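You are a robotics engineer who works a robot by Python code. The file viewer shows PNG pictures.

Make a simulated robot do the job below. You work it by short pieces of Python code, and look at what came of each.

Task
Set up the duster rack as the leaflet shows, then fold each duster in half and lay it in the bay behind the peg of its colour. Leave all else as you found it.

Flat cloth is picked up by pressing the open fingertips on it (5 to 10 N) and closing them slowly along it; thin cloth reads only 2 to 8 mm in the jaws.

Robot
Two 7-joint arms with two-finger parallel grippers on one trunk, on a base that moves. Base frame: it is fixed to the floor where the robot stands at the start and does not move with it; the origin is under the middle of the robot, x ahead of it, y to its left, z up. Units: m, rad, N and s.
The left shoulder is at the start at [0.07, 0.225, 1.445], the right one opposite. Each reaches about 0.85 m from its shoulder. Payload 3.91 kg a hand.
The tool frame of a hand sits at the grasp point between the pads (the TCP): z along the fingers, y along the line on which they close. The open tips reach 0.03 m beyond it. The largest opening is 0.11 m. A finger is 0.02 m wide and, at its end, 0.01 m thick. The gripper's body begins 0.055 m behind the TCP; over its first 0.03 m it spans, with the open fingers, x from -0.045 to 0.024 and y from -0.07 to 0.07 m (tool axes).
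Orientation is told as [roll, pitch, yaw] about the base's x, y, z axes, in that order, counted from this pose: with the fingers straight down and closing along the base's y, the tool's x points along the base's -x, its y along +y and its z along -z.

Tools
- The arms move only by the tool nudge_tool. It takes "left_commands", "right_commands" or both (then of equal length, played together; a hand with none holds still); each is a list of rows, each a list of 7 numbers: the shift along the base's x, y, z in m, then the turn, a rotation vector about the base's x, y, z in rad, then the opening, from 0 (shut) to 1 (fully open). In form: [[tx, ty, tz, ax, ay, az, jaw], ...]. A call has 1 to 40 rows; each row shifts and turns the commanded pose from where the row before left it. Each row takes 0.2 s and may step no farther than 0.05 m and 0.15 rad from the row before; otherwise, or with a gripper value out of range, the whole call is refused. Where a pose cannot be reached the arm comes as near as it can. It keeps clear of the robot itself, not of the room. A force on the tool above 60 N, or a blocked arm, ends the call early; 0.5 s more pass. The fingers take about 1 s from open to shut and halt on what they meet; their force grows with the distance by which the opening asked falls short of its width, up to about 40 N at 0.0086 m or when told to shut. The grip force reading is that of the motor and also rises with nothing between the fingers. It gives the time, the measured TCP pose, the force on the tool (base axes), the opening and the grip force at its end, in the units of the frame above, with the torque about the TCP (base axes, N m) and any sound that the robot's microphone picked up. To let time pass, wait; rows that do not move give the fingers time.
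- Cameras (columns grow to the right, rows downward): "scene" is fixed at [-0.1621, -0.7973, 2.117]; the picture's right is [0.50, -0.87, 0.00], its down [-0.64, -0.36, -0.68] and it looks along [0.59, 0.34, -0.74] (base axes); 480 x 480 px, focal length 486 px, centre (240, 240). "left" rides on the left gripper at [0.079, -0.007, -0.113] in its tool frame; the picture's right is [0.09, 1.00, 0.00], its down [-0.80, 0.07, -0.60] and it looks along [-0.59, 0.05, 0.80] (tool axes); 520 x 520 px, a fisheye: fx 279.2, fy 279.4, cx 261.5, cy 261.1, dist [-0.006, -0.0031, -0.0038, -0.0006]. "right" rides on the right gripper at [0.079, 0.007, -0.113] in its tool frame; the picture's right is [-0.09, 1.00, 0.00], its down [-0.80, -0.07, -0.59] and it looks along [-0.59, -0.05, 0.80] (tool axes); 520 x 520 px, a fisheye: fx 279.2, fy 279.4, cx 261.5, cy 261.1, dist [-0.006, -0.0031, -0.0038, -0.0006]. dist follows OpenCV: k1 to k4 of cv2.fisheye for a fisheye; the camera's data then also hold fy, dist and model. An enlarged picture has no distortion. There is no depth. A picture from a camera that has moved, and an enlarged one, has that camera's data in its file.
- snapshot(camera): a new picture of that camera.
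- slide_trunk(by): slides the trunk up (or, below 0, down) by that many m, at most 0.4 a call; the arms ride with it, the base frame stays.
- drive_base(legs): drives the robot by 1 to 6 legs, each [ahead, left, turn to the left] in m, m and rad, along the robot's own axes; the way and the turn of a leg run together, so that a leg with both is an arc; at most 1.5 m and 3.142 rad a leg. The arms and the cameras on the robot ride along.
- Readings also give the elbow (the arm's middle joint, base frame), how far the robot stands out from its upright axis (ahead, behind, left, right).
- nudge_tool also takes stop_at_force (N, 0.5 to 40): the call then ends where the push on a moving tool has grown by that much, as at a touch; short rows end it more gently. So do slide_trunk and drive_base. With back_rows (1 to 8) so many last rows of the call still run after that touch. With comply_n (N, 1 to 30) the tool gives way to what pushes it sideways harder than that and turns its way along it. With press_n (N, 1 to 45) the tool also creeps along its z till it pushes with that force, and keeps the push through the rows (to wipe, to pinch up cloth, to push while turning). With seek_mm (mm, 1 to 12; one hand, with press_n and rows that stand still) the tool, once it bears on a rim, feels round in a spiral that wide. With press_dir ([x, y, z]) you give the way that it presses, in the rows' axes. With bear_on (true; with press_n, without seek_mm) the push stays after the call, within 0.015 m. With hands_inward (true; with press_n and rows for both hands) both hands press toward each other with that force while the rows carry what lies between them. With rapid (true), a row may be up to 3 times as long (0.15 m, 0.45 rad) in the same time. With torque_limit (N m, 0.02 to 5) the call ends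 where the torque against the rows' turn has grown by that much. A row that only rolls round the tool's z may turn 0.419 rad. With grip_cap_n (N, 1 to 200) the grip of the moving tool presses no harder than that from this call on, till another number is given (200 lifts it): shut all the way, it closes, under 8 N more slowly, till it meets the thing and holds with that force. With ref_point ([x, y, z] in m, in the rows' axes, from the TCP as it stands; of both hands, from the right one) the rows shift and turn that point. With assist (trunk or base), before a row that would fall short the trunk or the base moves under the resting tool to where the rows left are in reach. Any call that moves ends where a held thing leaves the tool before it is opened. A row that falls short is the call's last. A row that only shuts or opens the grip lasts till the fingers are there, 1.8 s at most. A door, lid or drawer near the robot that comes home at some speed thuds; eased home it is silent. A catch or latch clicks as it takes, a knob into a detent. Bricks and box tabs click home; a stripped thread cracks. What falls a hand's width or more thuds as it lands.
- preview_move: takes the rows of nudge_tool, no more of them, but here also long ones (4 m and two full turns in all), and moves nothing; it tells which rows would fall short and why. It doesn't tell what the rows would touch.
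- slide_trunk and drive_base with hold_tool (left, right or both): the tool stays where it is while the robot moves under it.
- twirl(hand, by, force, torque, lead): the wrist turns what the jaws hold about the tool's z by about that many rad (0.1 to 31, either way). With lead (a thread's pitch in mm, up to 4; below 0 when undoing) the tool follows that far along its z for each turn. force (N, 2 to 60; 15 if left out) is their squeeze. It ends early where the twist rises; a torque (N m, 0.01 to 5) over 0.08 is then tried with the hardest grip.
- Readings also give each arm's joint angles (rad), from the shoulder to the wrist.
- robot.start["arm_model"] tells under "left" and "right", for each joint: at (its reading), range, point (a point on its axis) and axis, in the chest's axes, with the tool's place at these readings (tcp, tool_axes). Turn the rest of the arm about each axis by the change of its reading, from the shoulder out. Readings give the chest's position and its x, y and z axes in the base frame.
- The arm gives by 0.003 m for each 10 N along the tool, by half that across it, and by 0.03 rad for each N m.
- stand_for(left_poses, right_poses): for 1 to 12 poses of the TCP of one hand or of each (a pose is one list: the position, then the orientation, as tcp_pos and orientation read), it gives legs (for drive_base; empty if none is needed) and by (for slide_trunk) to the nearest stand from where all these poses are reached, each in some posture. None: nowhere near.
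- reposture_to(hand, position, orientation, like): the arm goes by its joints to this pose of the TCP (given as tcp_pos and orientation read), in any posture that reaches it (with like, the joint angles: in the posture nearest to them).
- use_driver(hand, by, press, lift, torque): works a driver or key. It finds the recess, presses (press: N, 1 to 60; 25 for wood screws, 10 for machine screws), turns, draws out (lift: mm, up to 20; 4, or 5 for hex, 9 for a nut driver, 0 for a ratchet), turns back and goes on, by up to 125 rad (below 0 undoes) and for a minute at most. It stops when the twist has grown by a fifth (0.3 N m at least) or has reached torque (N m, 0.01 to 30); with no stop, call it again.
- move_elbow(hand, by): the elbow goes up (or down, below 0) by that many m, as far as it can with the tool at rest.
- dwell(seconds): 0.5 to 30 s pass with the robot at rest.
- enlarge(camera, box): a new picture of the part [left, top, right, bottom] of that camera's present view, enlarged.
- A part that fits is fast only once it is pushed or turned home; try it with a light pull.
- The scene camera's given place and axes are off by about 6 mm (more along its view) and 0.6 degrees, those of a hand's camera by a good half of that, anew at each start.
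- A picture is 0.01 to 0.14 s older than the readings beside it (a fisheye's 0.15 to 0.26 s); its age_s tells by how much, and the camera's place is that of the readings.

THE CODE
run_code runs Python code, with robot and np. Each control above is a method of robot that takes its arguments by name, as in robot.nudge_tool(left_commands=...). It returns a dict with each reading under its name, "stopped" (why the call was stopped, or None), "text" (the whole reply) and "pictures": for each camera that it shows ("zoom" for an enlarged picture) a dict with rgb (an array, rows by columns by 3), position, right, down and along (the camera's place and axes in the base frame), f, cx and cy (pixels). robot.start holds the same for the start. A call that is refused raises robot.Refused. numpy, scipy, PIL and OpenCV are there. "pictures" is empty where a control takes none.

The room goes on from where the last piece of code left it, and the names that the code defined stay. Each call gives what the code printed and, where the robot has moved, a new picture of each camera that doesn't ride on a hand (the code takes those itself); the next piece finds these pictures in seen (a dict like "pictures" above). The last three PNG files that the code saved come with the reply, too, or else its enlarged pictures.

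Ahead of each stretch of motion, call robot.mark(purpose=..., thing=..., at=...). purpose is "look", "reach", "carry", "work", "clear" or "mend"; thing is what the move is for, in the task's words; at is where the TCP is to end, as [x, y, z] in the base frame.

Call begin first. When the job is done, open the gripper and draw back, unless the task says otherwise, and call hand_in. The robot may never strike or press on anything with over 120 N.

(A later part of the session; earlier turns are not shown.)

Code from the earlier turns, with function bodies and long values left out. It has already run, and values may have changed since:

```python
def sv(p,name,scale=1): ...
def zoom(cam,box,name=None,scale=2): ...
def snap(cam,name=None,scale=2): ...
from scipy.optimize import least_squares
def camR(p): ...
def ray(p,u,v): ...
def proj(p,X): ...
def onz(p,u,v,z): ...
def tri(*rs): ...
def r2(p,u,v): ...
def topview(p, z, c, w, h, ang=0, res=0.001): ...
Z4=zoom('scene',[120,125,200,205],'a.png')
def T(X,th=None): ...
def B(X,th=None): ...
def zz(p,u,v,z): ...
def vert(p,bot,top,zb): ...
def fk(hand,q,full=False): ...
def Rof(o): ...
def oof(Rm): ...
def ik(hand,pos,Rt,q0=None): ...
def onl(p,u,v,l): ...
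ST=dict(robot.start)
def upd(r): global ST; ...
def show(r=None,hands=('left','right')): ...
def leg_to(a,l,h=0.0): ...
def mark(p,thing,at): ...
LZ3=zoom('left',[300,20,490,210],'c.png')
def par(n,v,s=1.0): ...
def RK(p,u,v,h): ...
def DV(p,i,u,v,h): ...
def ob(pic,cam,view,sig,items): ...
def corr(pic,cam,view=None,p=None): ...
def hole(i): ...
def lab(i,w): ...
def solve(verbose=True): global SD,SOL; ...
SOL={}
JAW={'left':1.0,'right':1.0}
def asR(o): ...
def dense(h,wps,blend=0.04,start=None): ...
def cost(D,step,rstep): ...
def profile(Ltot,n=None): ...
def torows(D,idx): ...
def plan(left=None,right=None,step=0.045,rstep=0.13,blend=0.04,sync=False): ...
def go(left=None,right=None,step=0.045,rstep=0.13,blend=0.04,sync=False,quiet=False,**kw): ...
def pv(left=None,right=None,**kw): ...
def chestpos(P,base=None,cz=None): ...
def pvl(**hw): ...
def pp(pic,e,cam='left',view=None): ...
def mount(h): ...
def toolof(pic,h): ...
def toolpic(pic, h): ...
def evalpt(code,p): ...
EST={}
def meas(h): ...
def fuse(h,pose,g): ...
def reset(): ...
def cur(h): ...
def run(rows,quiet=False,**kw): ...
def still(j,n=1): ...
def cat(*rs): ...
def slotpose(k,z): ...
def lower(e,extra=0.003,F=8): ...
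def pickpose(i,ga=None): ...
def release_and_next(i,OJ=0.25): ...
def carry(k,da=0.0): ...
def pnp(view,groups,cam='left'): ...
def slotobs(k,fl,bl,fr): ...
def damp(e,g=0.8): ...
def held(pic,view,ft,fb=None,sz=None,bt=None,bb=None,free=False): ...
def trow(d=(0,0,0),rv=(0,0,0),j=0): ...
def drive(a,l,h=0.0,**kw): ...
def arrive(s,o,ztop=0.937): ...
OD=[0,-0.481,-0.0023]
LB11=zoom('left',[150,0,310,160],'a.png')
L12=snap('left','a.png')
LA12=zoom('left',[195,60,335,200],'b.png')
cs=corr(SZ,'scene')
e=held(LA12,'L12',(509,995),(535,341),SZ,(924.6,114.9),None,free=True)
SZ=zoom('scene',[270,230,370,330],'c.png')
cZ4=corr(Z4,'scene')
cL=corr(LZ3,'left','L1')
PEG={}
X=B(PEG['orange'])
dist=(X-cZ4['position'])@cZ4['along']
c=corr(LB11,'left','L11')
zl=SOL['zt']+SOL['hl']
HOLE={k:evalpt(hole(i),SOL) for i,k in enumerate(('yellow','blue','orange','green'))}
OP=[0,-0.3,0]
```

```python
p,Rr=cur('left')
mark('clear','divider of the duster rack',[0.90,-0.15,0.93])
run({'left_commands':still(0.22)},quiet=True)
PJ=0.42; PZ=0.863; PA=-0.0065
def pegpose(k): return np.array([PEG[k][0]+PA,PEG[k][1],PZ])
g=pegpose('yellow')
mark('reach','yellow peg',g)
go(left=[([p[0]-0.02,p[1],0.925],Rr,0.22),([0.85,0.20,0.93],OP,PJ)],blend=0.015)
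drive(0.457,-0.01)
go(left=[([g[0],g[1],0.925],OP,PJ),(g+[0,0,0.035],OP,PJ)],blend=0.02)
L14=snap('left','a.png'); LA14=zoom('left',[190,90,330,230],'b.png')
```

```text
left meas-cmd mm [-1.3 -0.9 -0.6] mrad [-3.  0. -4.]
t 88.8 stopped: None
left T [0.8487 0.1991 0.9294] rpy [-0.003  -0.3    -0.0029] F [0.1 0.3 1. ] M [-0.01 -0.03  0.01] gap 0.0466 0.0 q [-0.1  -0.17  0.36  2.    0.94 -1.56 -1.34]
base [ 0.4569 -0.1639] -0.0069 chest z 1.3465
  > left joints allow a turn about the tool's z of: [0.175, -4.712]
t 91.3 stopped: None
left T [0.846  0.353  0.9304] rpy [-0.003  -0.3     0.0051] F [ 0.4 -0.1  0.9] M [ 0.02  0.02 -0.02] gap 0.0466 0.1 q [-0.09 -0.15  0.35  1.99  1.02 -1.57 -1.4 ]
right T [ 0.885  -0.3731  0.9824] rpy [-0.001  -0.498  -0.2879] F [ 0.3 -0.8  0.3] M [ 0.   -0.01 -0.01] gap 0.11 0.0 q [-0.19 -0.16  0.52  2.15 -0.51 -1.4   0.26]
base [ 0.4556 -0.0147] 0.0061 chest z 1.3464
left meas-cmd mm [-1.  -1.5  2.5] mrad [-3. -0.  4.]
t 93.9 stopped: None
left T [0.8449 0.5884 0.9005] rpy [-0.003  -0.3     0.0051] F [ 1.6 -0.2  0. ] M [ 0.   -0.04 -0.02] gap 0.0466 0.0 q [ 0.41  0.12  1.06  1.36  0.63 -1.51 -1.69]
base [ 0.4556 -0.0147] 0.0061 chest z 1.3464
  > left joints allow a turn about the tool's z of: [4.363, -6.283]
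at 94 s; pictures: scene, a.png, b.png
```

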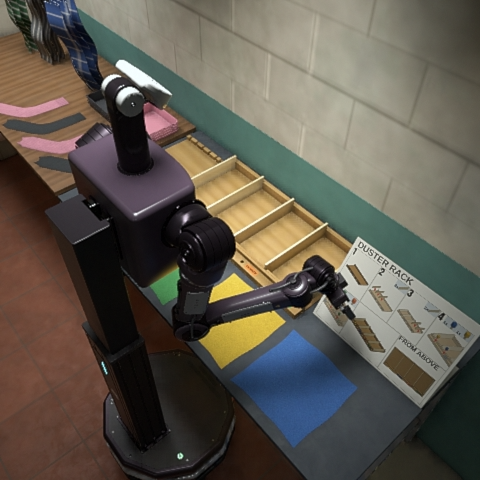

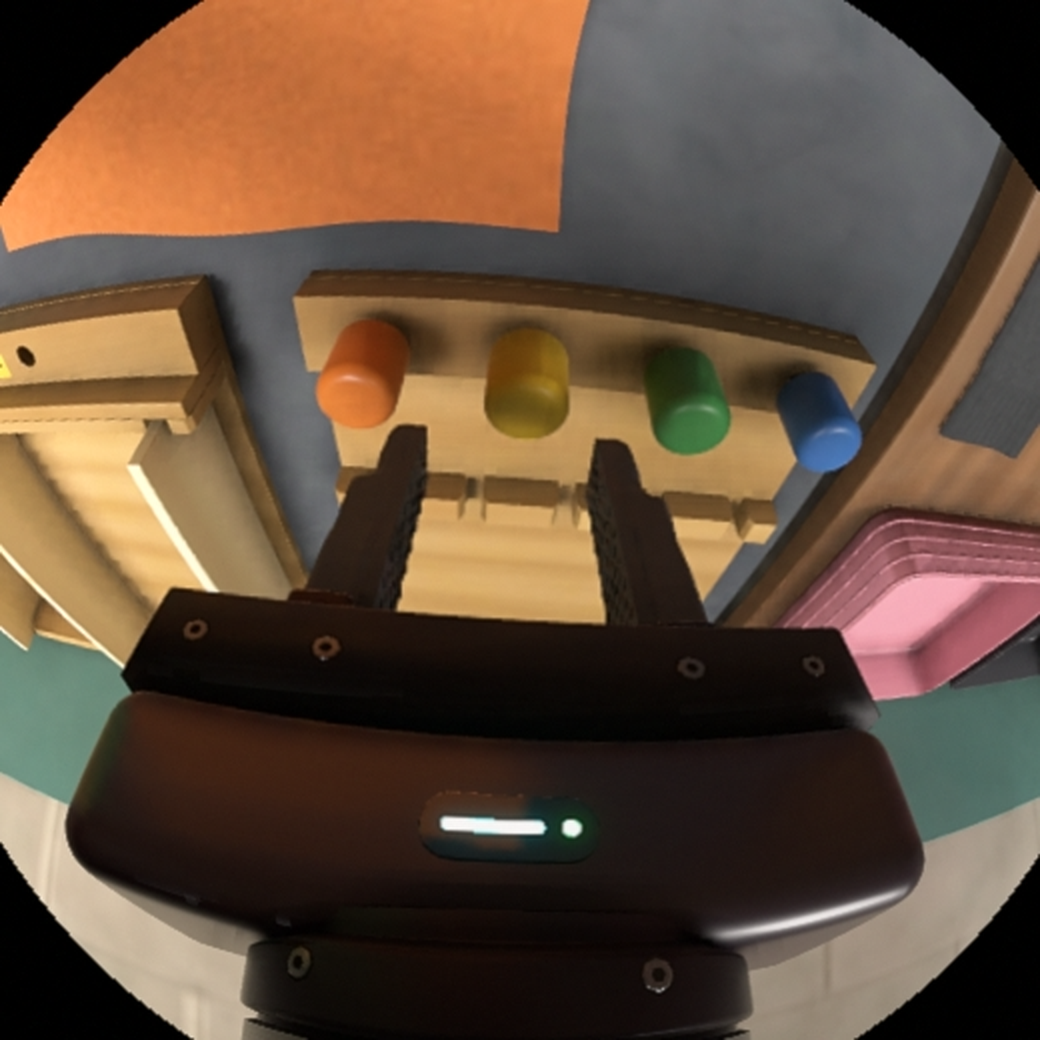

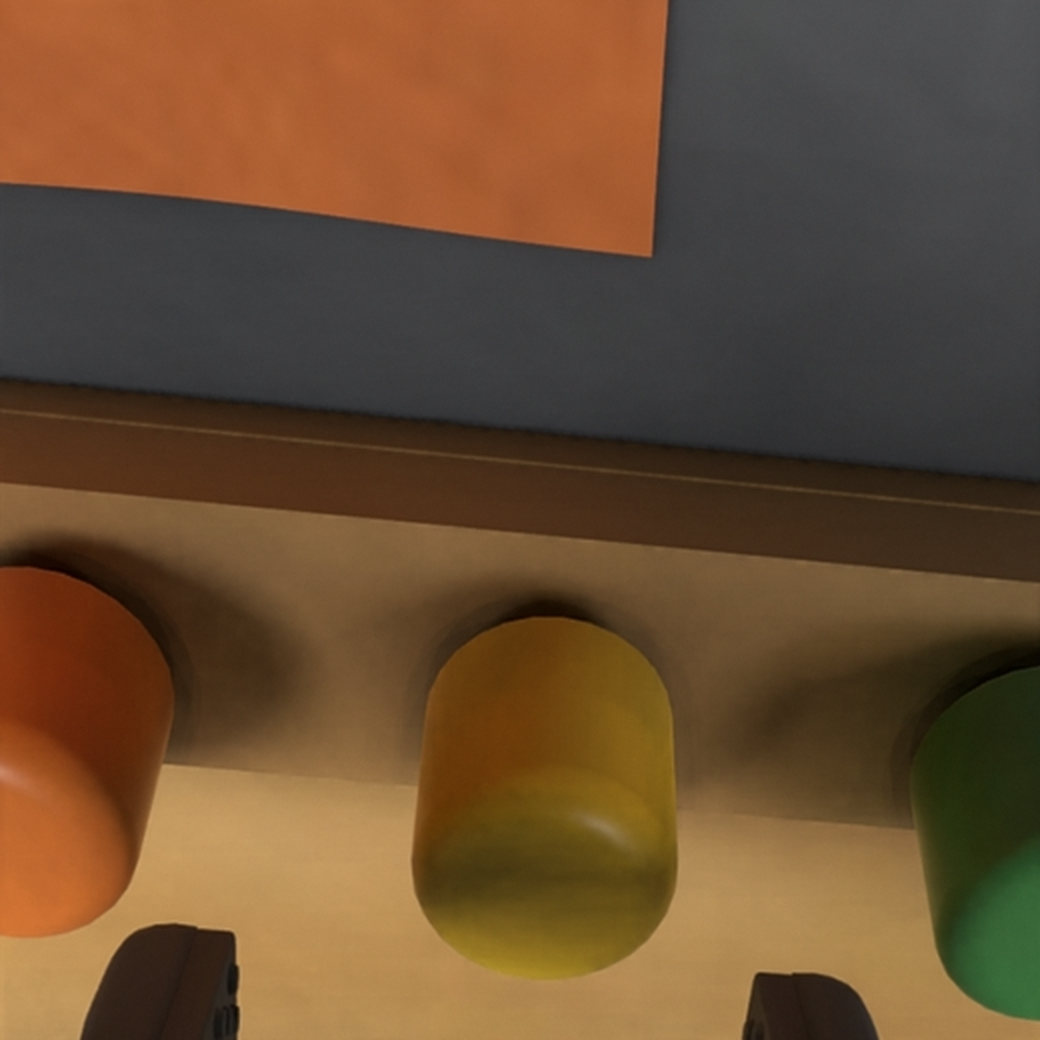

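```python
def cylpts(c,P,r,z0,z1):
    th=np.linspace(0,2*np.pi,60); return [proj(c,B(np.stack([P[0]+r*np.cos(th),P[1]+r*np.sin(th),np.full(60,z)],1))) for z in (z0,z1)]
c=corr(LA14,'left')
for q in cylpts(c,PEG['yellow'],0.014,0.8225,0.849): print((q.min(0)*2).round(),(q.max(0)*2).round())
print(T(onz(c,545/2,890/2,0.8525)))
```

```text
[415. 608.] [664. 817.]
[398. 766.] [670. 975.]
[0.8509 0.5909 0.8525]
at 94 s; pictures: none, as the robot has not moved
```

```python
def holepose(k,z): return np.array([HOLE[k][0]+PA,HOLE[k][1],z])
def peg_carry(k,d=(0,0,0)):
    p,_=cur('left'); s=holepose(k,0.887)+d
    rows=plan(left=[([p[0],p[1],0.932],OP,0),([s[0],s[1],0.932],OP,0),(s+[0,0,0.016],OP,0)],blend=[0.012,0.02],step=0.042)
    rows['left_commands']+=[trow((0,0,-0.007)),trow((0,0,-0.005)),trow((0,0,-0.004))]
    t=robot.preview_move(**rows)['text']; print(t); assert 'every row' in t
    mark('carry',k+' peg',holepose(k,0.862)); return run(rows)
g=pegpose('yellow')+[-0.0005,0.001,0]
rows=plan(left=[(g,OP,PJ)],step=0.02); rows['left_commands']+=still(0)
run(rows)
assert 0.022<ST['left_finger_gap']<0.031
peg_carry('yellow')
L15=snap('left','a.png'); LA15=zoom('left',[190,110,330,250],'b.png')
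```

```text
left meas-cmd mm [ 0.1 -0.7 -1. ] mrad [-3.  0. -3.]
t 95.9 stopped: None
left T [0.8455 0.5902 0.862 ] rpy [-0.003  -0.3    -0.0019] F [ 1.   0.4 -0.6] M [-0.02  0.02  0.04] gap 0.026 40.3 q [ 0.47  0.12  1.16  1.24  0.61 -1.39 -1.77]
base [ 0.4557 -0.0146] 0.0061 chest z 1.3469
  > left joints allow a turn about the tool's z of: [4.189, -6.283]
every row is in reach
left meas-cmd mm [-0.7  1.  -2.8] mrad [ 4. -1.  1.]
t 101.5 stopped: None
left T [0.8428 0.3539 0.8842] rpy [ 0.004  -0.301   0.0001] F [-0.7  0.1 -0.2] M [-0.04  0.04  0.02] gap 0.0259 39.0 q [-0.32  0.63  0.22  1.85 -1.16 -0.86  1.24]
base [ 0.4557 -0.0146] 0.0061 chest z 1.3468
  > left joints allow a turn about the tool's z of: [4.712, -2.793]
at 102 s; pictures: scene, a.png, b.png
```

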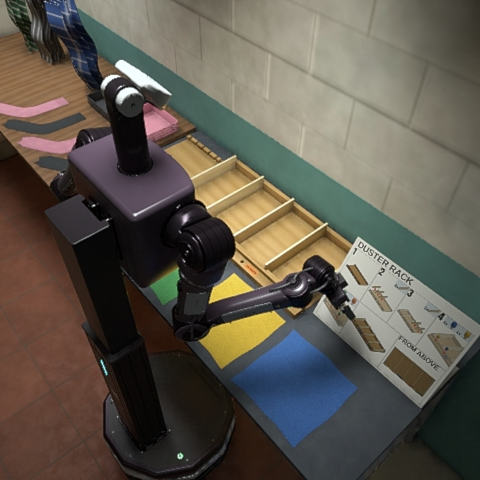

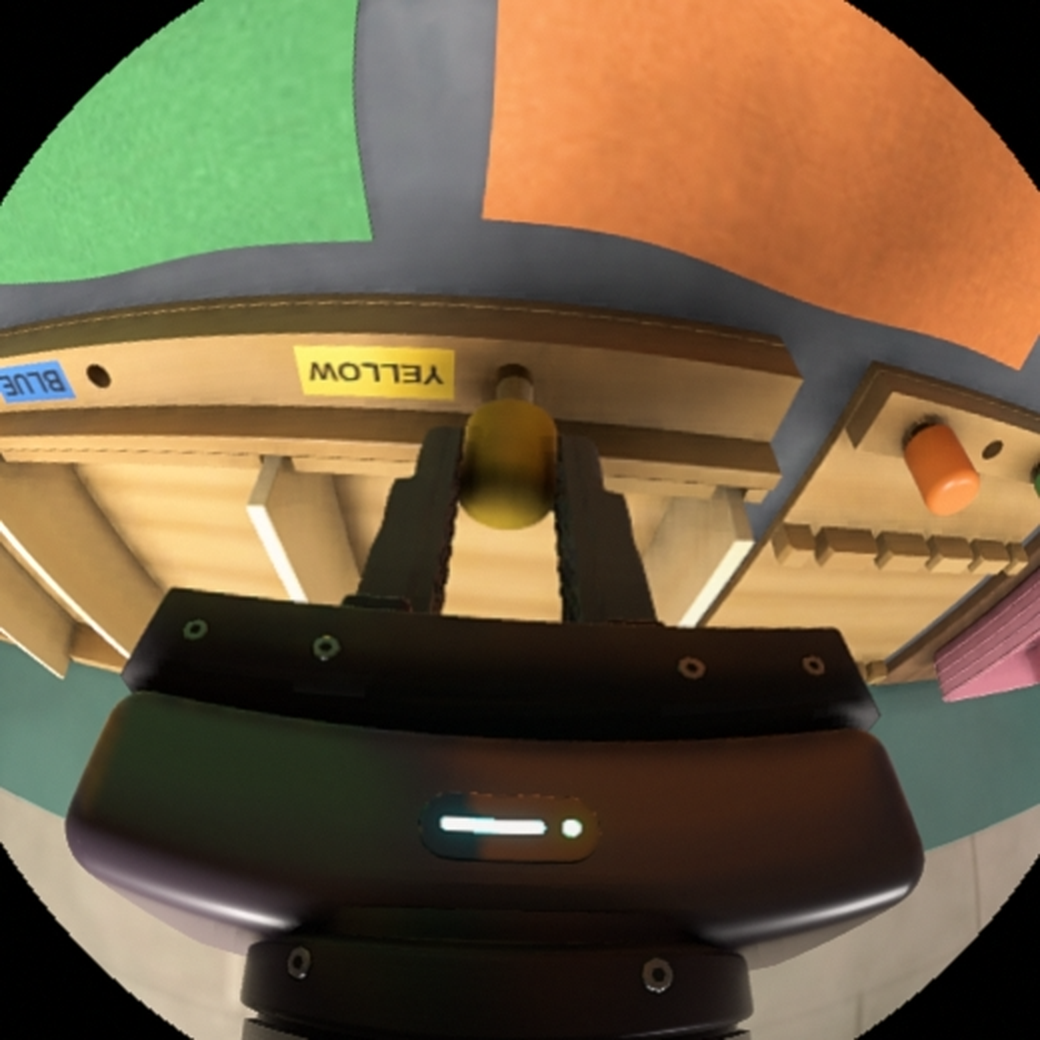

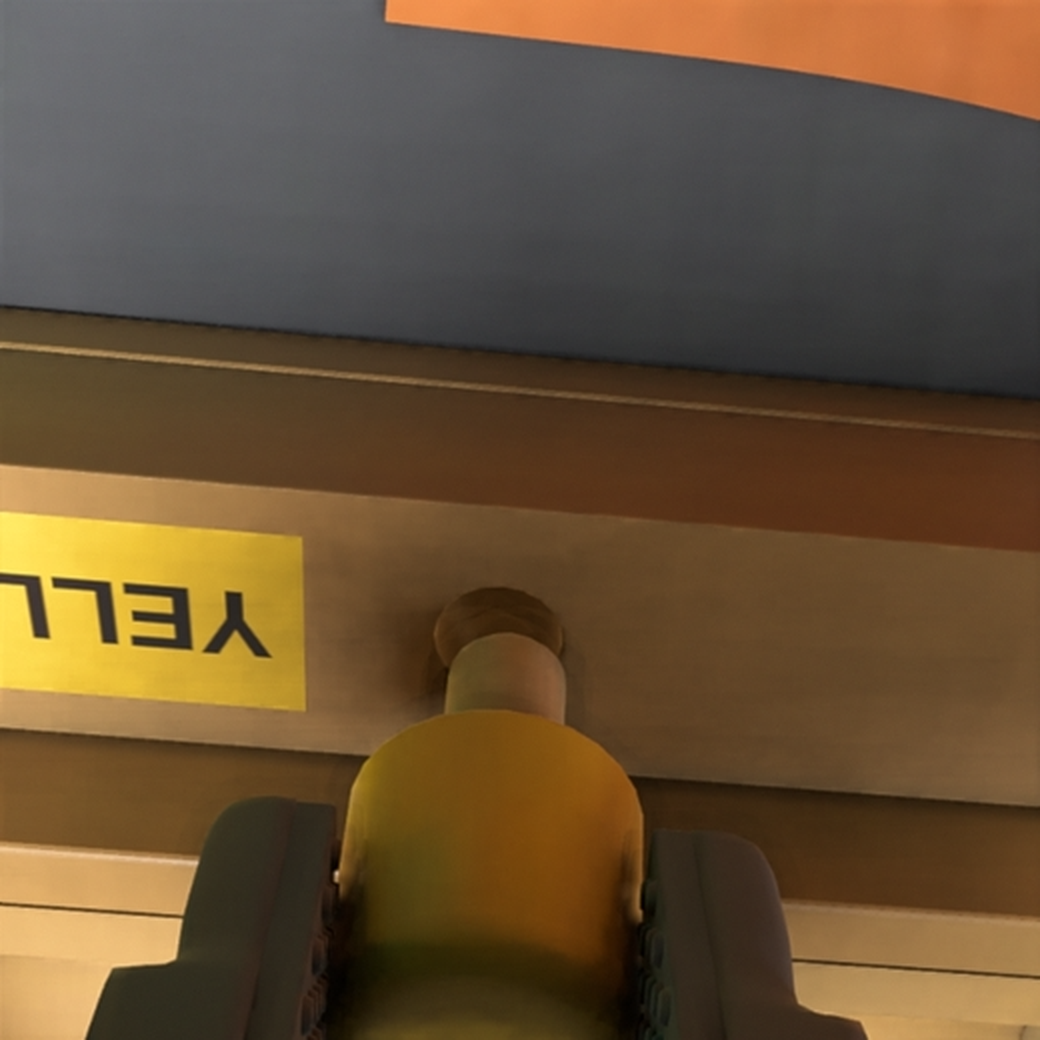

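```python
LB15=zoom('left',[205,170,305,270],'b.png')
def ext(c,P,r,z):
    th=np.linspace(0,2*np.pi,180); q=proj(c,B(np.stack([P[0]+r*np.cos(th),P[1]+r*np.sin(th),np.full(180,z)],1)))*2
    return q[:,0].min(),q[:,0].max(),q[:,1].min(),q[:,1].max()
c=corr(LA14,'left')
def f(x):
    P=x[:2]; r=x[2]; b=ext(c,P,r,x[3]); t=ext(c,P,r,0.849); t2=ext(c,P,r-0.0012,0.8513)
    return [b[2]-617,t[0]-412,t[1]-678,max(t[3],t2[3])-980]
s=least_squares(f,[0.851,0.59,0.014,0.822],x_scale=0.001); print(s.x,s.fun); HB=s.x[3]; HR=s.x[2]
```

```text
[0.8523 0.591  0.0137 0.8238] [ 0. -0.  0.  0.]
at 102 s; pictures: b.png
```

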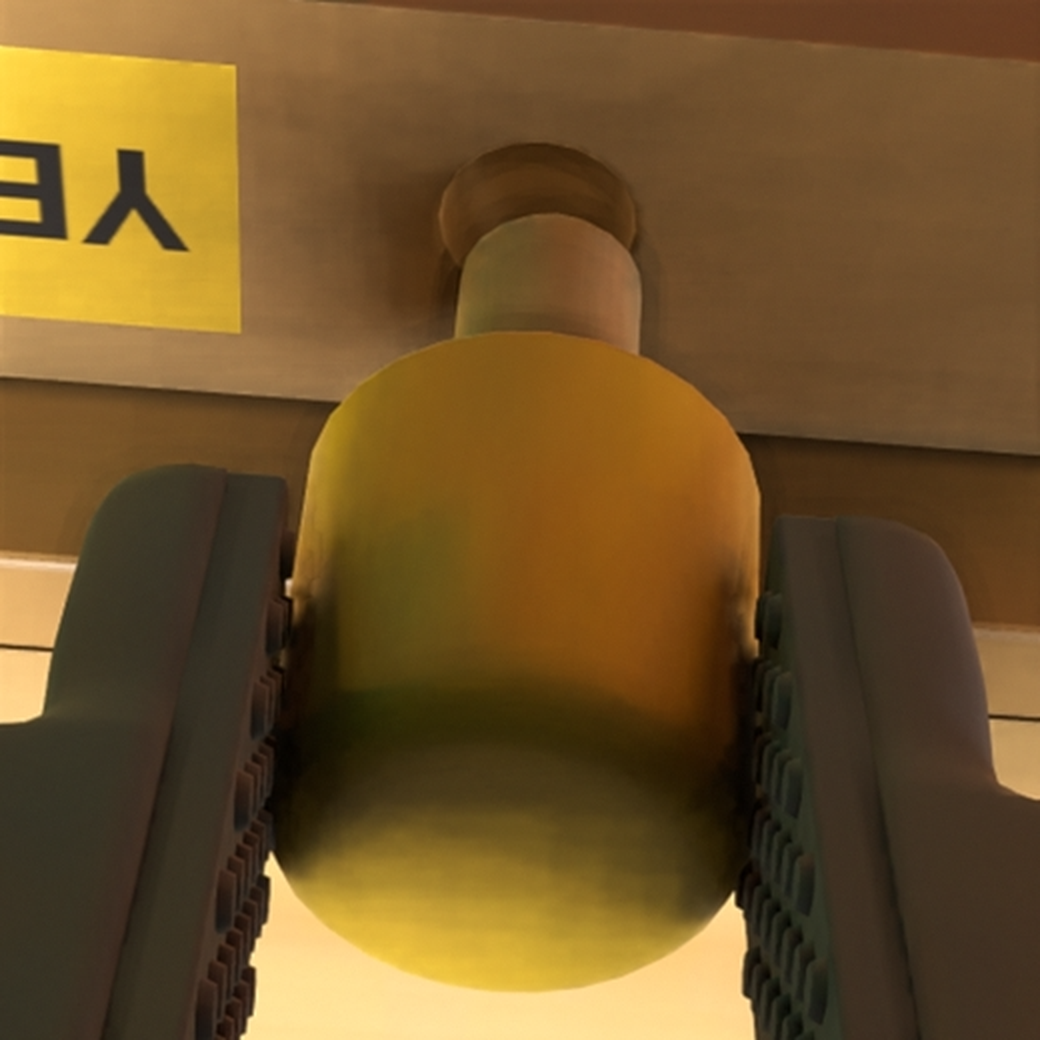

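```python
def pegfit(pic,view,k,dzk,headbot,headtop,sx0,sx1,stip):
    c=corr(pic,'left',view); H=HOLE[k]
    def f(x):
        P=x[:2]; dz=x[2]; b=ext(c,P,HR,HB+dz); t=ext(c,P,HR,0.849+dz); t2=ext(c,P,HR-0.0012,0.8513+dz); st=ext(c,P,0.006,x[3]+dz+0.004)
        return [(b[2]-headbot)/4,(max(t[3],t2[3])-headtop)/6,((st[0]+st[1])-(sx0+sx1))/2/2,(dz-dzk)/0.0012,(ext(c,P,0.006,x[3]+dz)[2]-stip)/4]
    s=least_squares(f,[H[0],H[1],dzk,0.803],x_scale=0.001); x=s.x
    print('offset mm',((x[:2]-H[:2])*1e3).round(1),'dz',round(x[2],4),'stem bottom (in stand)',round(x[3],4),'res',s.fun.round(1)); return x[:2]-H[:2],x[2]
pnp('L15',[(LB15,1.5,[(hole(0),(538,215)),(lab(0,'FL'),(236,66)),(lab(0,'BL'),(241,333))]),(L15,1.0,[(hole(1),(99,376)),(lab(0,'FR'),(293,346)),(lab(0,'BR'),(304,394)),('R(-Lf,W,hl)',(803,381)),("C('oBR')",(482,218)),("C('gBL')",(373,239)),("C('oBL')",(1022,369))])])
d,dz=pegfit(LB15,'L15','yellow',0.0222,331,992,458,641,213)
```

```text
pnp [ 1.2  0.5 -0.4 -0.3  0.3  0.7] res [ 0.6  2.5 -0.3 -1.1 -0.1 -1.3 -0.9  0.1  0.2  0.   0.2 -0.1  1.  -0.5  0.6  0.1  0.   0.3 -0.7  0.5]
offset mm [0.3 0.9] dz 0.0227 stem bottom (in stand) 0.8034 res [ 0.2 -0.4  0.   0.4  0. ]
at 102 s; pictures: none, as the robot has not moved
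```

```python
def peg_in(k,d,dz,F=8,g=0.8):
    mark('work',k+' peg',holepose(k,0.86))
    rows=[trow((-g*d[0],-g*d[1],-0.001))]+[trow((0,0,-0.004))]*8
    return run({'left_commands':rows},stop_at_force=F)
r=peg_in('yellow',d,dz)
LB=zoom('left',[190,150,330,290],'b.png')
```

```text
left meas-cmd mm [0.6 0.2 8. ] mrad [5. 1. 2.]
t 103.7 stopped: stopped in row 9 (left hand): the force on the tool changed by as much as was asked; the commanded pose now lies on the row's line, as far along as the tool got
left T [0.8437 0.3526 0.8613] rpy [ 0.006  -0.299   0.0001] F [-0.9 -0.1 -0.5] M [0.02 0.02 0.03] gap 0.0259 40.3 q [-0.33  0.62  0.18  1.8  -1.04 -0.86  1.14]
base [ 0.4557 -0.0146] 0.0061 chest z 1.3467
  > left joints allow a turn about the tool's z of: [4.712, -2.618]
  > stopped in row 9 (left hand): the force on the tool changed by as much as was asked; the commanded pose now lies on the row's line, as far along as the tool got
at 104 s; pictures: scene, b.png
```

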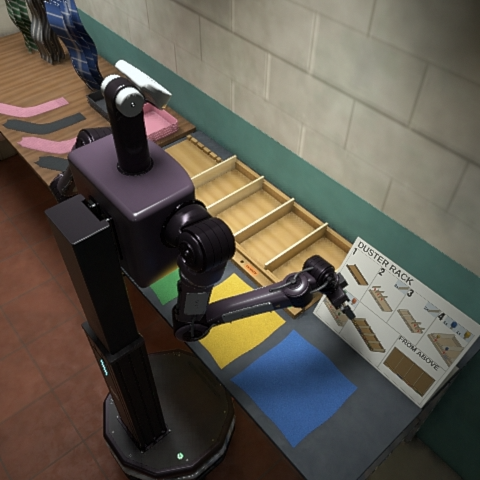

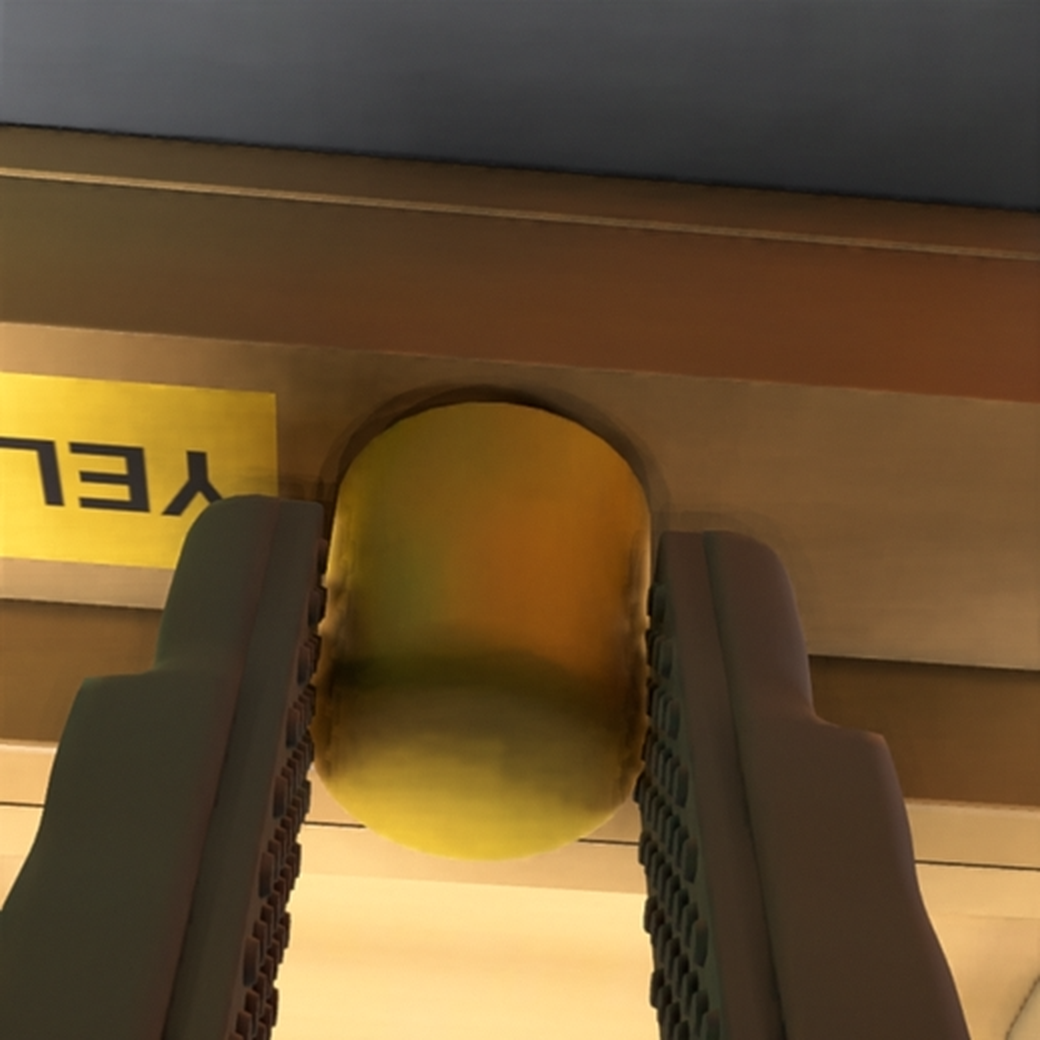

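```python
r=run({'left_commands':[trow((0,0,-0.0025))]*4},stop_at_force=22)
st1=r['stopped']
r=run({'left_commands':([trow((0,0,0.005))]*2 if not st1 else [])+[trow((0,0,0.003))]+still(0,3)})
```

```text
left meas-cmd mm [-0.7 -1.4  9.7] mrad [  6. -13.   1.]
t 104.8 stopped: None
left T [0.843  0.3512 0.861 ] rpy [ 0.012  -0.312  -0.0009] F [-2.   2.2 20.7] M [ 0.15 -0.06  0.03] gap 0.0259 39.9 q [-0.34  0.62  0.17  1.8  -1.   -0.85  1.12]
base [ 0.4556 -0.0147] 0.0061 chest z 1.3471
  > left joints allow a turn about the tool's z of: [4.712, -2.618]
left meas-cmd mm [  0.2   1.  -10.6] mrad [-6. 12. -3.]
t 106.1 stopped: None
left T [0.8432 0.3522 0.8634] rpy [ 0.006  -0.3    -0.0019] F [1.  2.2 0.7] M [ 0.09 -0.03 -0.02] gap 0.0259 39.9 q [-0.33  0.62  0.18  1.81 -1.04 -0.86  1.15]
base [ 0.4557 -0.0146] 0.0061 chest z 1.3468
  > left joints allow a turn about the tool's z of: [4.712, -2.618]
at 106 s; pictures: scene
```

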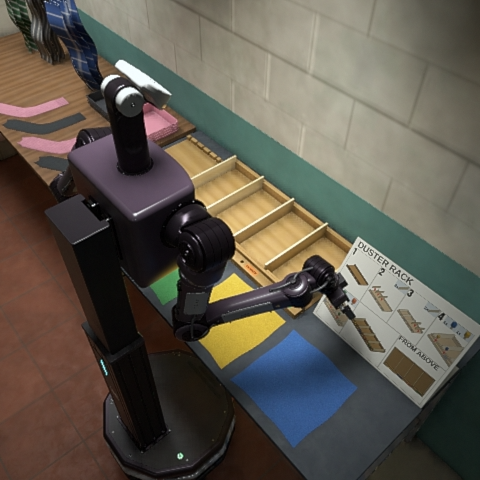

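```python
EST['left']=meas('left')
r=run({'left_commands':[trow((0,0.0003,-0.003))]*3},stop_at_force=6)
assert ST['left_tcp_pos'][2]<0.8628
def peg_next(k,prev,d=(-0.0005,0.001,0)):
    p,_=cur('left'); g=pegpose(k)+d
    JAW['left']=PJ
    W=[([p[0],p[1],0.917],OP,PJ),([g[0],g[1],0.917],OP,PJ),(g+[0,0,0.025],OP,PJ),(g,OP,PJ)]
    rows=plan(left=W,blend=[0.018,0.014,0.0],step=0.042); t=robot.preview_move(**rows)['text']; print(t)
    assert 'every row' in t
    mark('clear',prev+' peg',[p[0],p[1],0.91]); run({'left_commands':still(PJ)},quiet=True)
    mark('reach',k+' peg',g)
    rows['left_commands']+=still(0); r=run(rows)
    assert 0.022<ST['left_finger_gap']<0.031
    return ST['left_tcp_pos'][2]
zg=peg_next('blue','yellow')
peg_carry('blue')
L16=snap('left','a.png'); LB16=zoom('left',[205,170,305,270],'b.png')
```

```text
left meas-cmd mm [ 1.1 -0.7  7.9] mrad [-2.  1. -1.]
t 107.3 stopped: stopped in row 3 (left hand): the force on the tool changed by as much as was asked; the commanded pose now lies on the row's line, as far along as the tool got
left T [0.8443 0.3524 0.8623] rpy [ 0.004  -0.299  -0.0019] F [0.1 1.2 0.6] M [ 0.07  0.01 -0.01] gap 0.0259 39.5 q [-0.33  0.62  0.17  1.8  -1.04 -0.86  1.14]
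base [ 0.4556 -0.0147] 0.0061 chest z 1.3467
  > left joints allow a turn about the tool's z of: [4.712, -2.618]
  > stopped in row 3 (left hand): the force on the tool changed by as much as was asked; the commanded pose now lies on the row's line, as far along as the tool got
every row is in reach
left meas-cmd mm [-1.8  0.7  0.9] mrad [ 2. -3. -3.]
t 112.8 stopped: None
left T [0.8444 0.7051 0.8639] rpy [ 0.002  -0.303  -0.0039] F [-0.4 -0.1  0. ] M [ 0.01  0.04 -0.02] gap 0.026 39.8 q [ 0.61  0.97  0.26  0.09 -0.95 -0.57 -0.09]
base [ 0.4557 -0.0146] 0.0061 chest z 1.347
  > left joints allow a turn about the tool's z of: [2.793, -3.142]
every row is in reach
left meas-cmd mm [ 0.7 -2.1 -0.6] mrad [-0.  3.  1.]
t 117.9 stopped: None
left T [0.8442 0.1788 0.8864] rpy [ 0.     -0.297   0.0011] F [0.  0.2 0.6] M [ 0.01 -0.04  0.  ] gap 0.026 40.1 q [ 0.21  0.84 -0.73  1.97 -1.09 -0.98  1.96]
base [ 0.4557 -0.0146] 0.0061 chest z 1.3471
  > left joints allow a turn about the tool's z of: [5.411, -3.665]
at 118 s; pictures: scene, a.png, b.png
```

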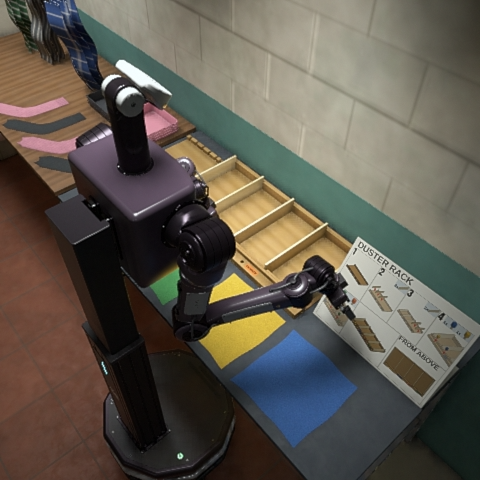

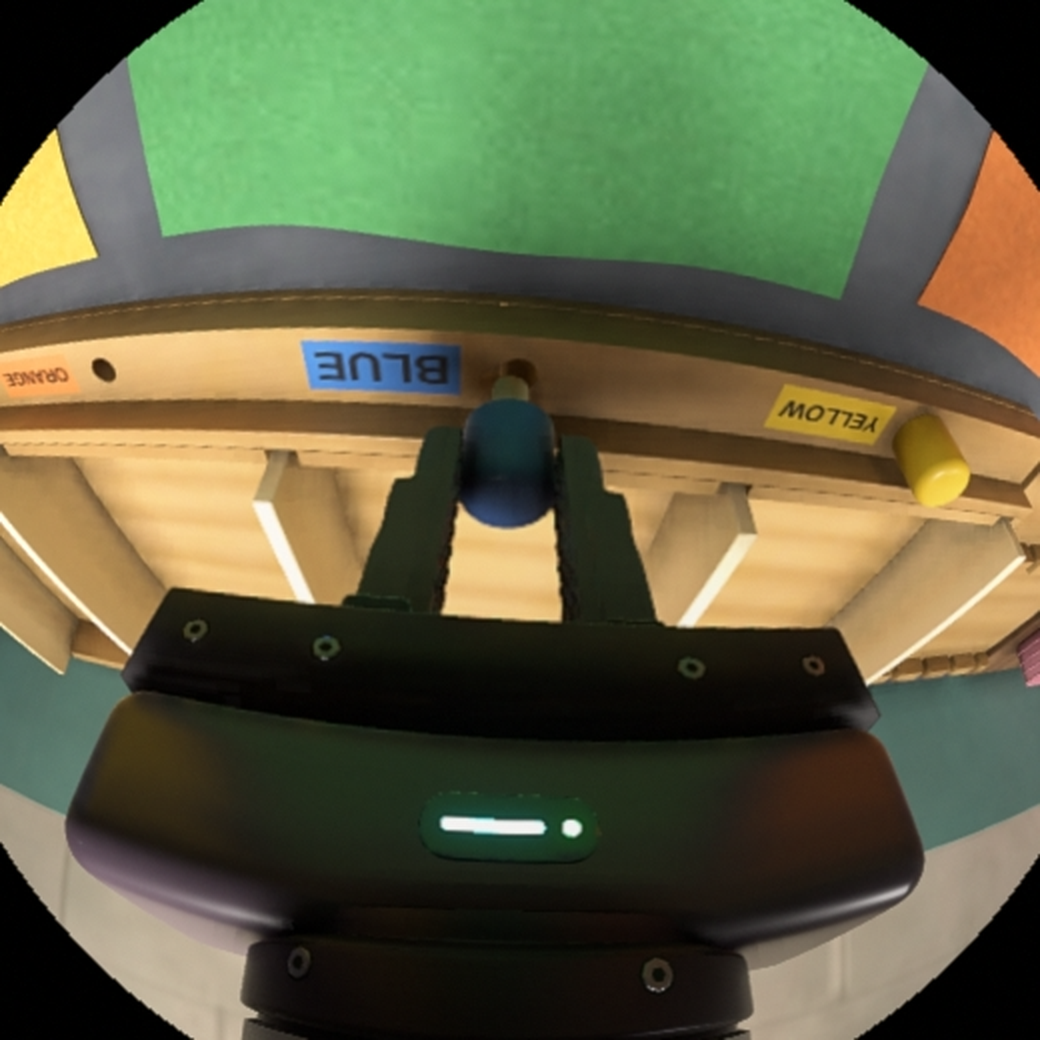

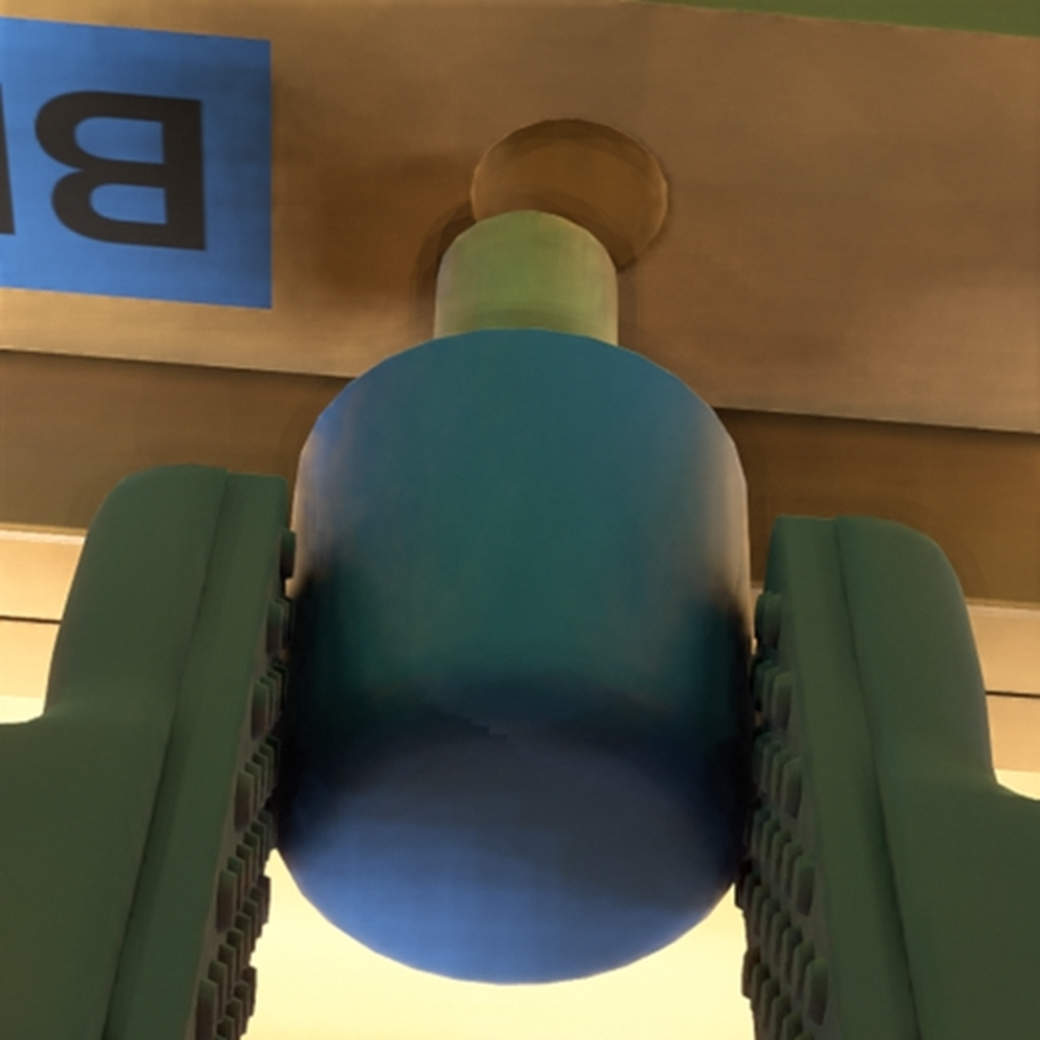

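```python
pnp('L16',[(LB16,1.5,[(hole(1),(570,194)),(lab(1,'FL'),(270,41)),(lab(1,'BL'),(272,309))]),(L16,1.0,[(hole(2),(104,370)),(lab(1,'FR'),(301,341)),(lab(1,'BR'),(310,388)),(lab(0,'FR'),(784,384)),(lab(0,'FL'),(897,407)),("C('oBR')",(916,303)),("C('gBL')",(841,298)),("C('gBR')",(162,237)),("C('yBL')",(98,256))])])
d,dz=pegfit(LB16,'L16','blue',0.8864-zg,329,984,436,618,210)
if abs(d).max()<0.005:
    r=peg_in('blue',d,dz,F=8,g=0.9)
    LB=zoom('left',[190,150,330,290],'b.png')
```

```text
pnp [-0.6 -0.4 -0.5  0.4 -0.4  0.8] res [-0.   1.8 -0.2 -0.9 -0.3 -1.4 -0.4  0.1 -0.1 -0.2  0.5  0.3  0.5  0.  -0.1  0.2  0.9  0.2 -0.3  0.6  0.7 -0.1 -0.1  0.3]
offset mm [ 2.  -2.4] dz 0.0233 stem bottom (in stand) 0.803 res [ 0.3 -0.7  0.   0.7  0. ]
left meas-cmd mm [ 0.2 -0.6  8.9] mrad [-3.  1. -0.]
t 120.1 stopped: stopped in row 9 (left hand): the force on the tool changed by as much as was asked; the commanded pose now lies on the row's line, as far along as the tool got
left T [0.842  0.1819 0.8628] rpy [-0.003  -0.298   0.0011] F [ 0.5 -2.4 -0.8] M [-0.07  0.03 -0.03] gap 0.026 40.1 q [ 0.18  0.86 -0.78  1.92 -0.92 -0.96  1.84]
base [ 0.4557 -0.0146] 0.0061 chest z 1.347
  > left joints allow a turn about the tool's z of: [5.585, -3.491]
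  > stopped in row 9 (left hand): the force on the tool changed by as much as was asked; the commanded pose now lies on the row's line, as far along as the tool got
at 120 s; pictures: scene, b.png
```

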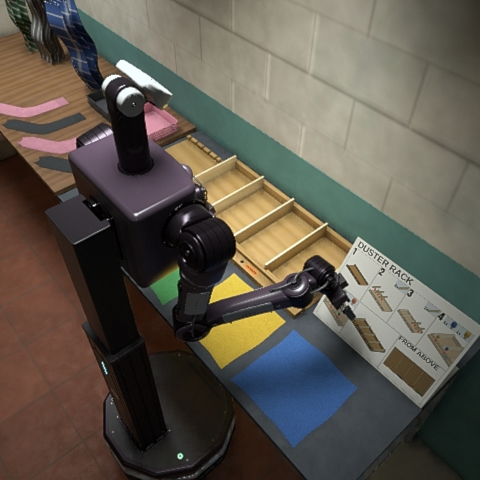

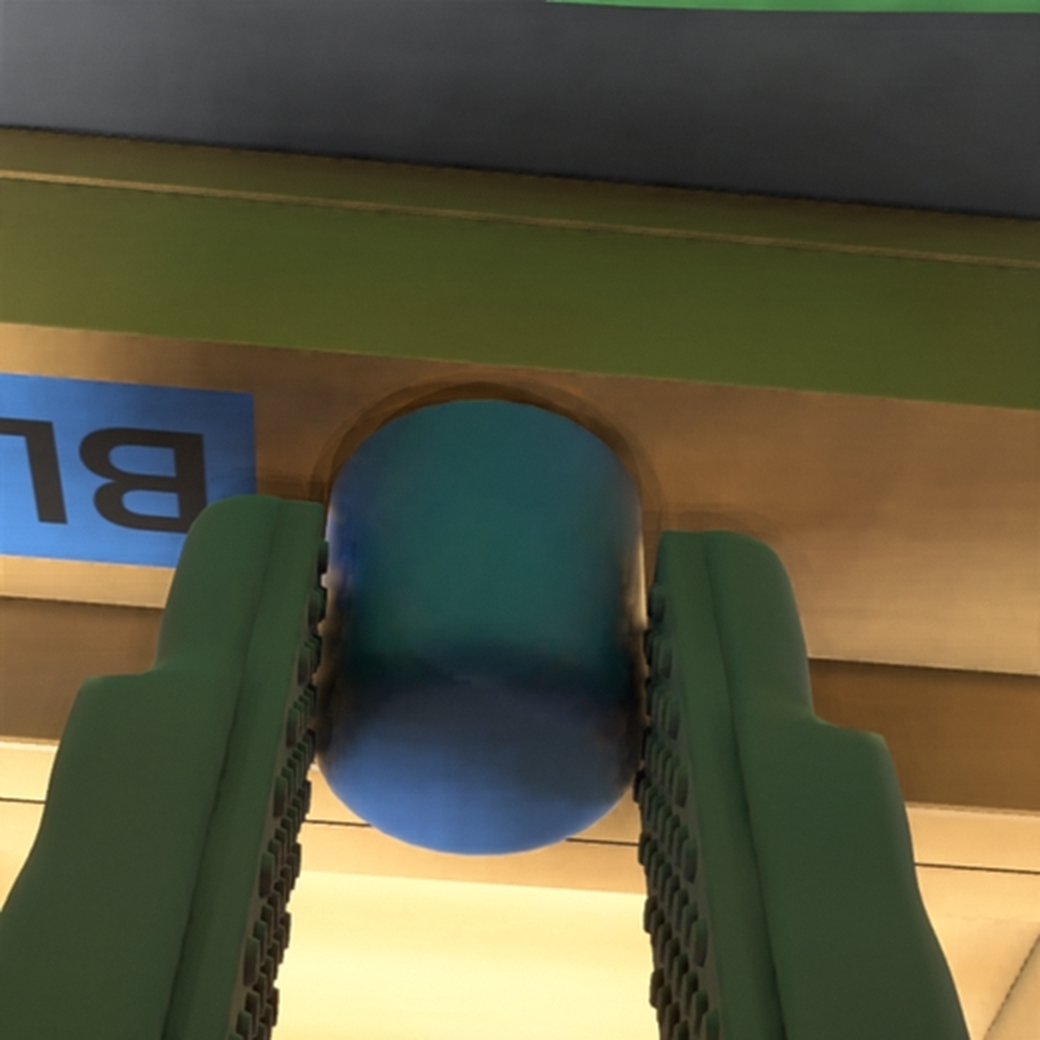

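```python
zg=peg_next('orange','blue')
peg_carry('orange',(-0.0005,0,0)); zh=ST['left_tcp_pos'][2]
L17=snap('left','a.png'); LB17=zoom('left',[205,170,305,270],'b.png')
```

```text
every row is in reach
left meas-cmd mm [-0.   3.   0.7] mrad [-6.  1. -2.]
t 124.8 stopped: None
left T [0.8452 0.5393 0.8634] rpy [-0.006  -0.299   0.0001] F [-0.5 -2.   0.1] M [-0.13 -0.   -0.01] gap 0.026 40.2 q [-0.11  1.38 -0.48  1.42 -0.66 -0.04  1.39]
base [ 0.4556 -0.0147] 0.0061 chest z 1.3474
  > left joints allow a turn about the tool's z of: [4.538, -6.283]
every row is in reach
left meas-cmd mm [ 0.1 -0.9  1. ] mrad [ 3. -4.  1.]
t 129.4 stopped: None
left T [0.8429 0.0079 0.888 ] rpy [ 0.003  -0.304   0.0001] F [ 0.  -1.2  0.8] M [0.   0.02 0.01] gap 0.0261 39.6 q [ 0.94  0.38 -1.57  1.73 -1.28 -0.91  2.78]
base [ 0.4556 -0.0147] 0.0061 chest z 1.3483
  > left joints allow a turn about the tool's z of: [6.283, -3.665]
at 129 s; pictures: scene, a.png, b.png
```

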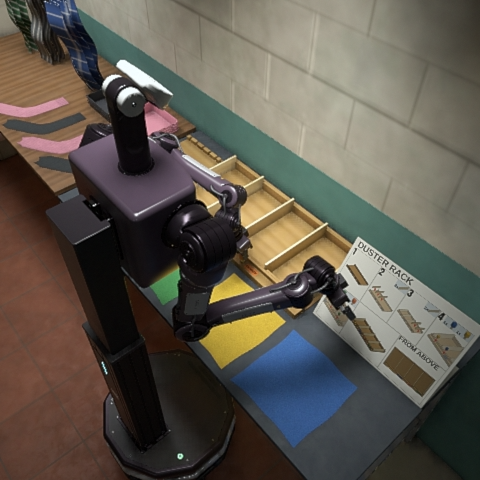

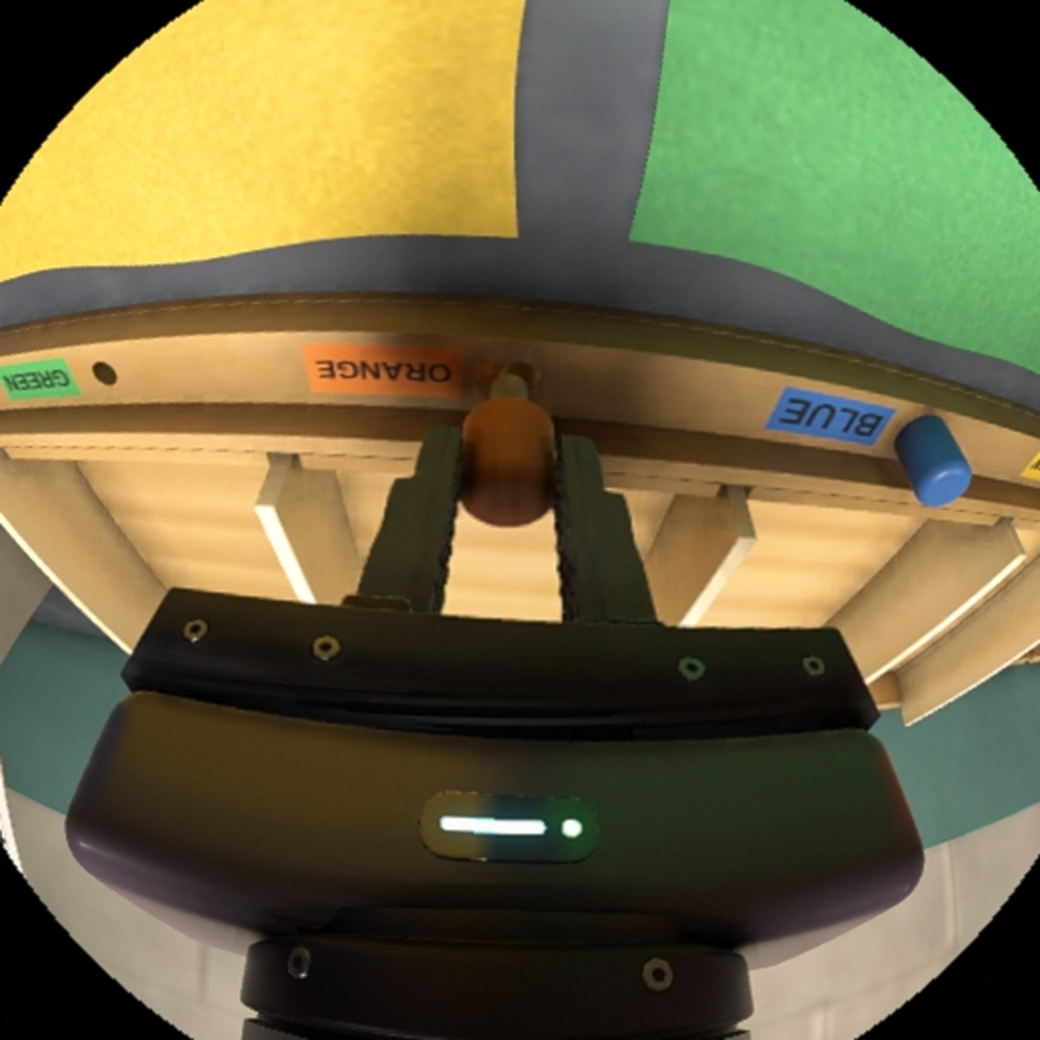

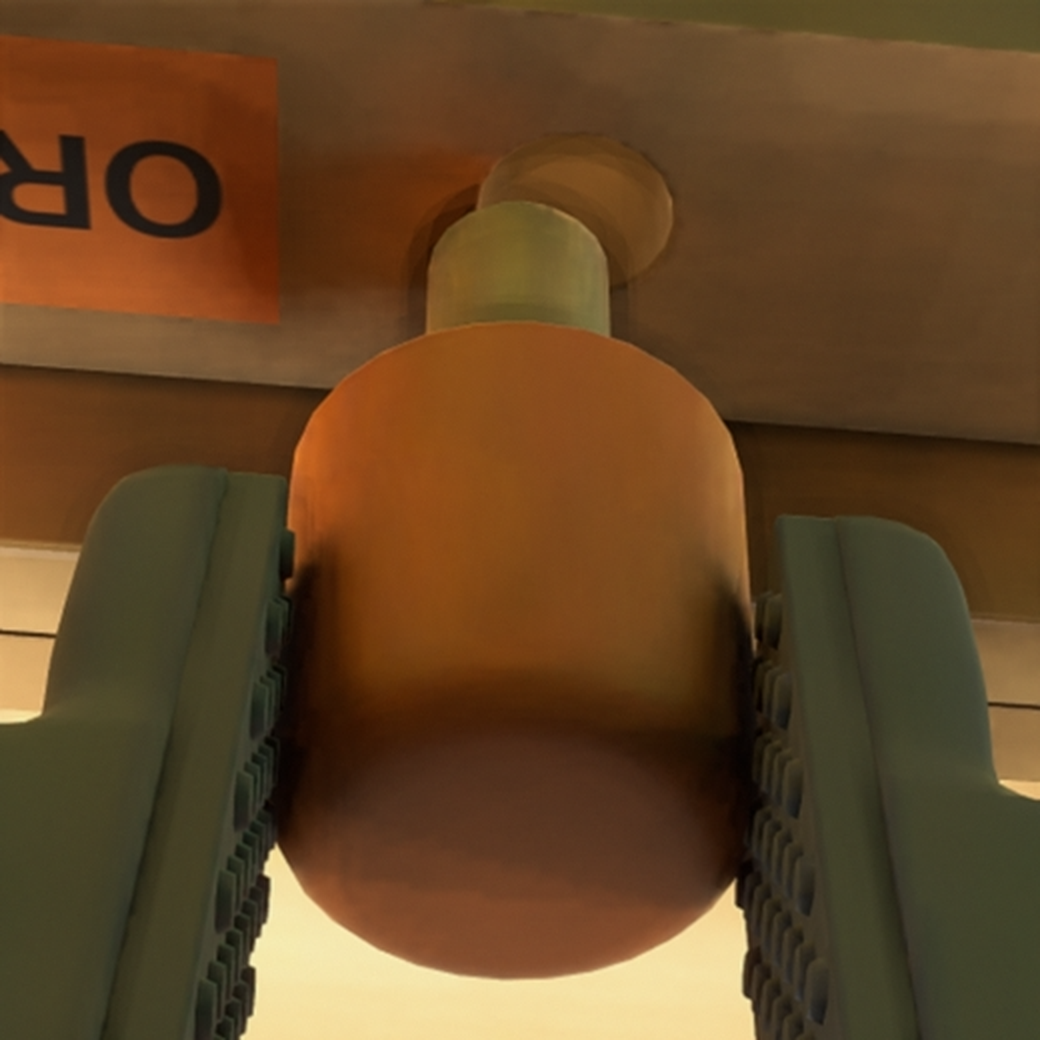

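```python
pnp('L17',[(LB17,1.5,[(hole(2),(576,209)),(lab(2,'FL'),(276,59)),(lab(2,'BL'),(279,324))]),(L17,1.0,[(hole(3),(105,373)),(lab(2,'FR'),(303,345)),(lab(2,'BR'),(312,391)),(lab(1,'FR'),(784,387)),(lab(1,'FL'),(897,409)),("C('gBR')",(628,241)),("C('yBL')",(518,238))])])
d,dz=pegfit(LB17,'L17','orange',zh-zg,321,979,428,610,201)
if abs(d).max()<0.005:
    r=peg_in('orange',d,dz,F=8,g=0.85)
    LB=zoom('left',[190,150,330,290],'b.png')
```

```text
pnp [ 0.2 -0.1 -0.2  0.2 -0.   0.7] res [-0.2  2.1  0.1 -0.7 -0.2 -1.4  0.1  0.1 -0.2 -0.5  0.4  0.2  0.5 -0.2 -0.3  0.2  0.5 -0.   0.1 -0.2]
offset mm [-1.1 -3.5] dz 0.0246 stem bottom (in stand) 0.8033 res [-0.  0. -0. -0. -0.]
left meas-cmd mm [-0.3 -1.6  8.3] mrad [ 2. -3.  1.]
t 131.8 stopped: stopped in row 9 (left hand): the force on the tool changed by as much as was asked; the commanded pose now lies on the row's line, as far along as the tool got
left T [0.8435 0.0099 0.8626] rpy [ 0.003  -0.304   0.0001] F [-0.   0.4  2. ] M [-0.02 -0.01  0.02] gap 0.026 39.8 q [ 0.91  0.39 -1.61  1.68 -1.15 -0.92  2.67]
base [ 0.4557 -0.0146] 0.0061 chest z 1.3474
  > left joints allow a turn about the tool's z of: [6.283, -3.491]
  > stopped in row 9 (left hand): the force on the tool changed by as much as was asked; the commanded pose now lies on the row's line, as far along as the tool got
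at 132 s; pictures: scene, b.png
```

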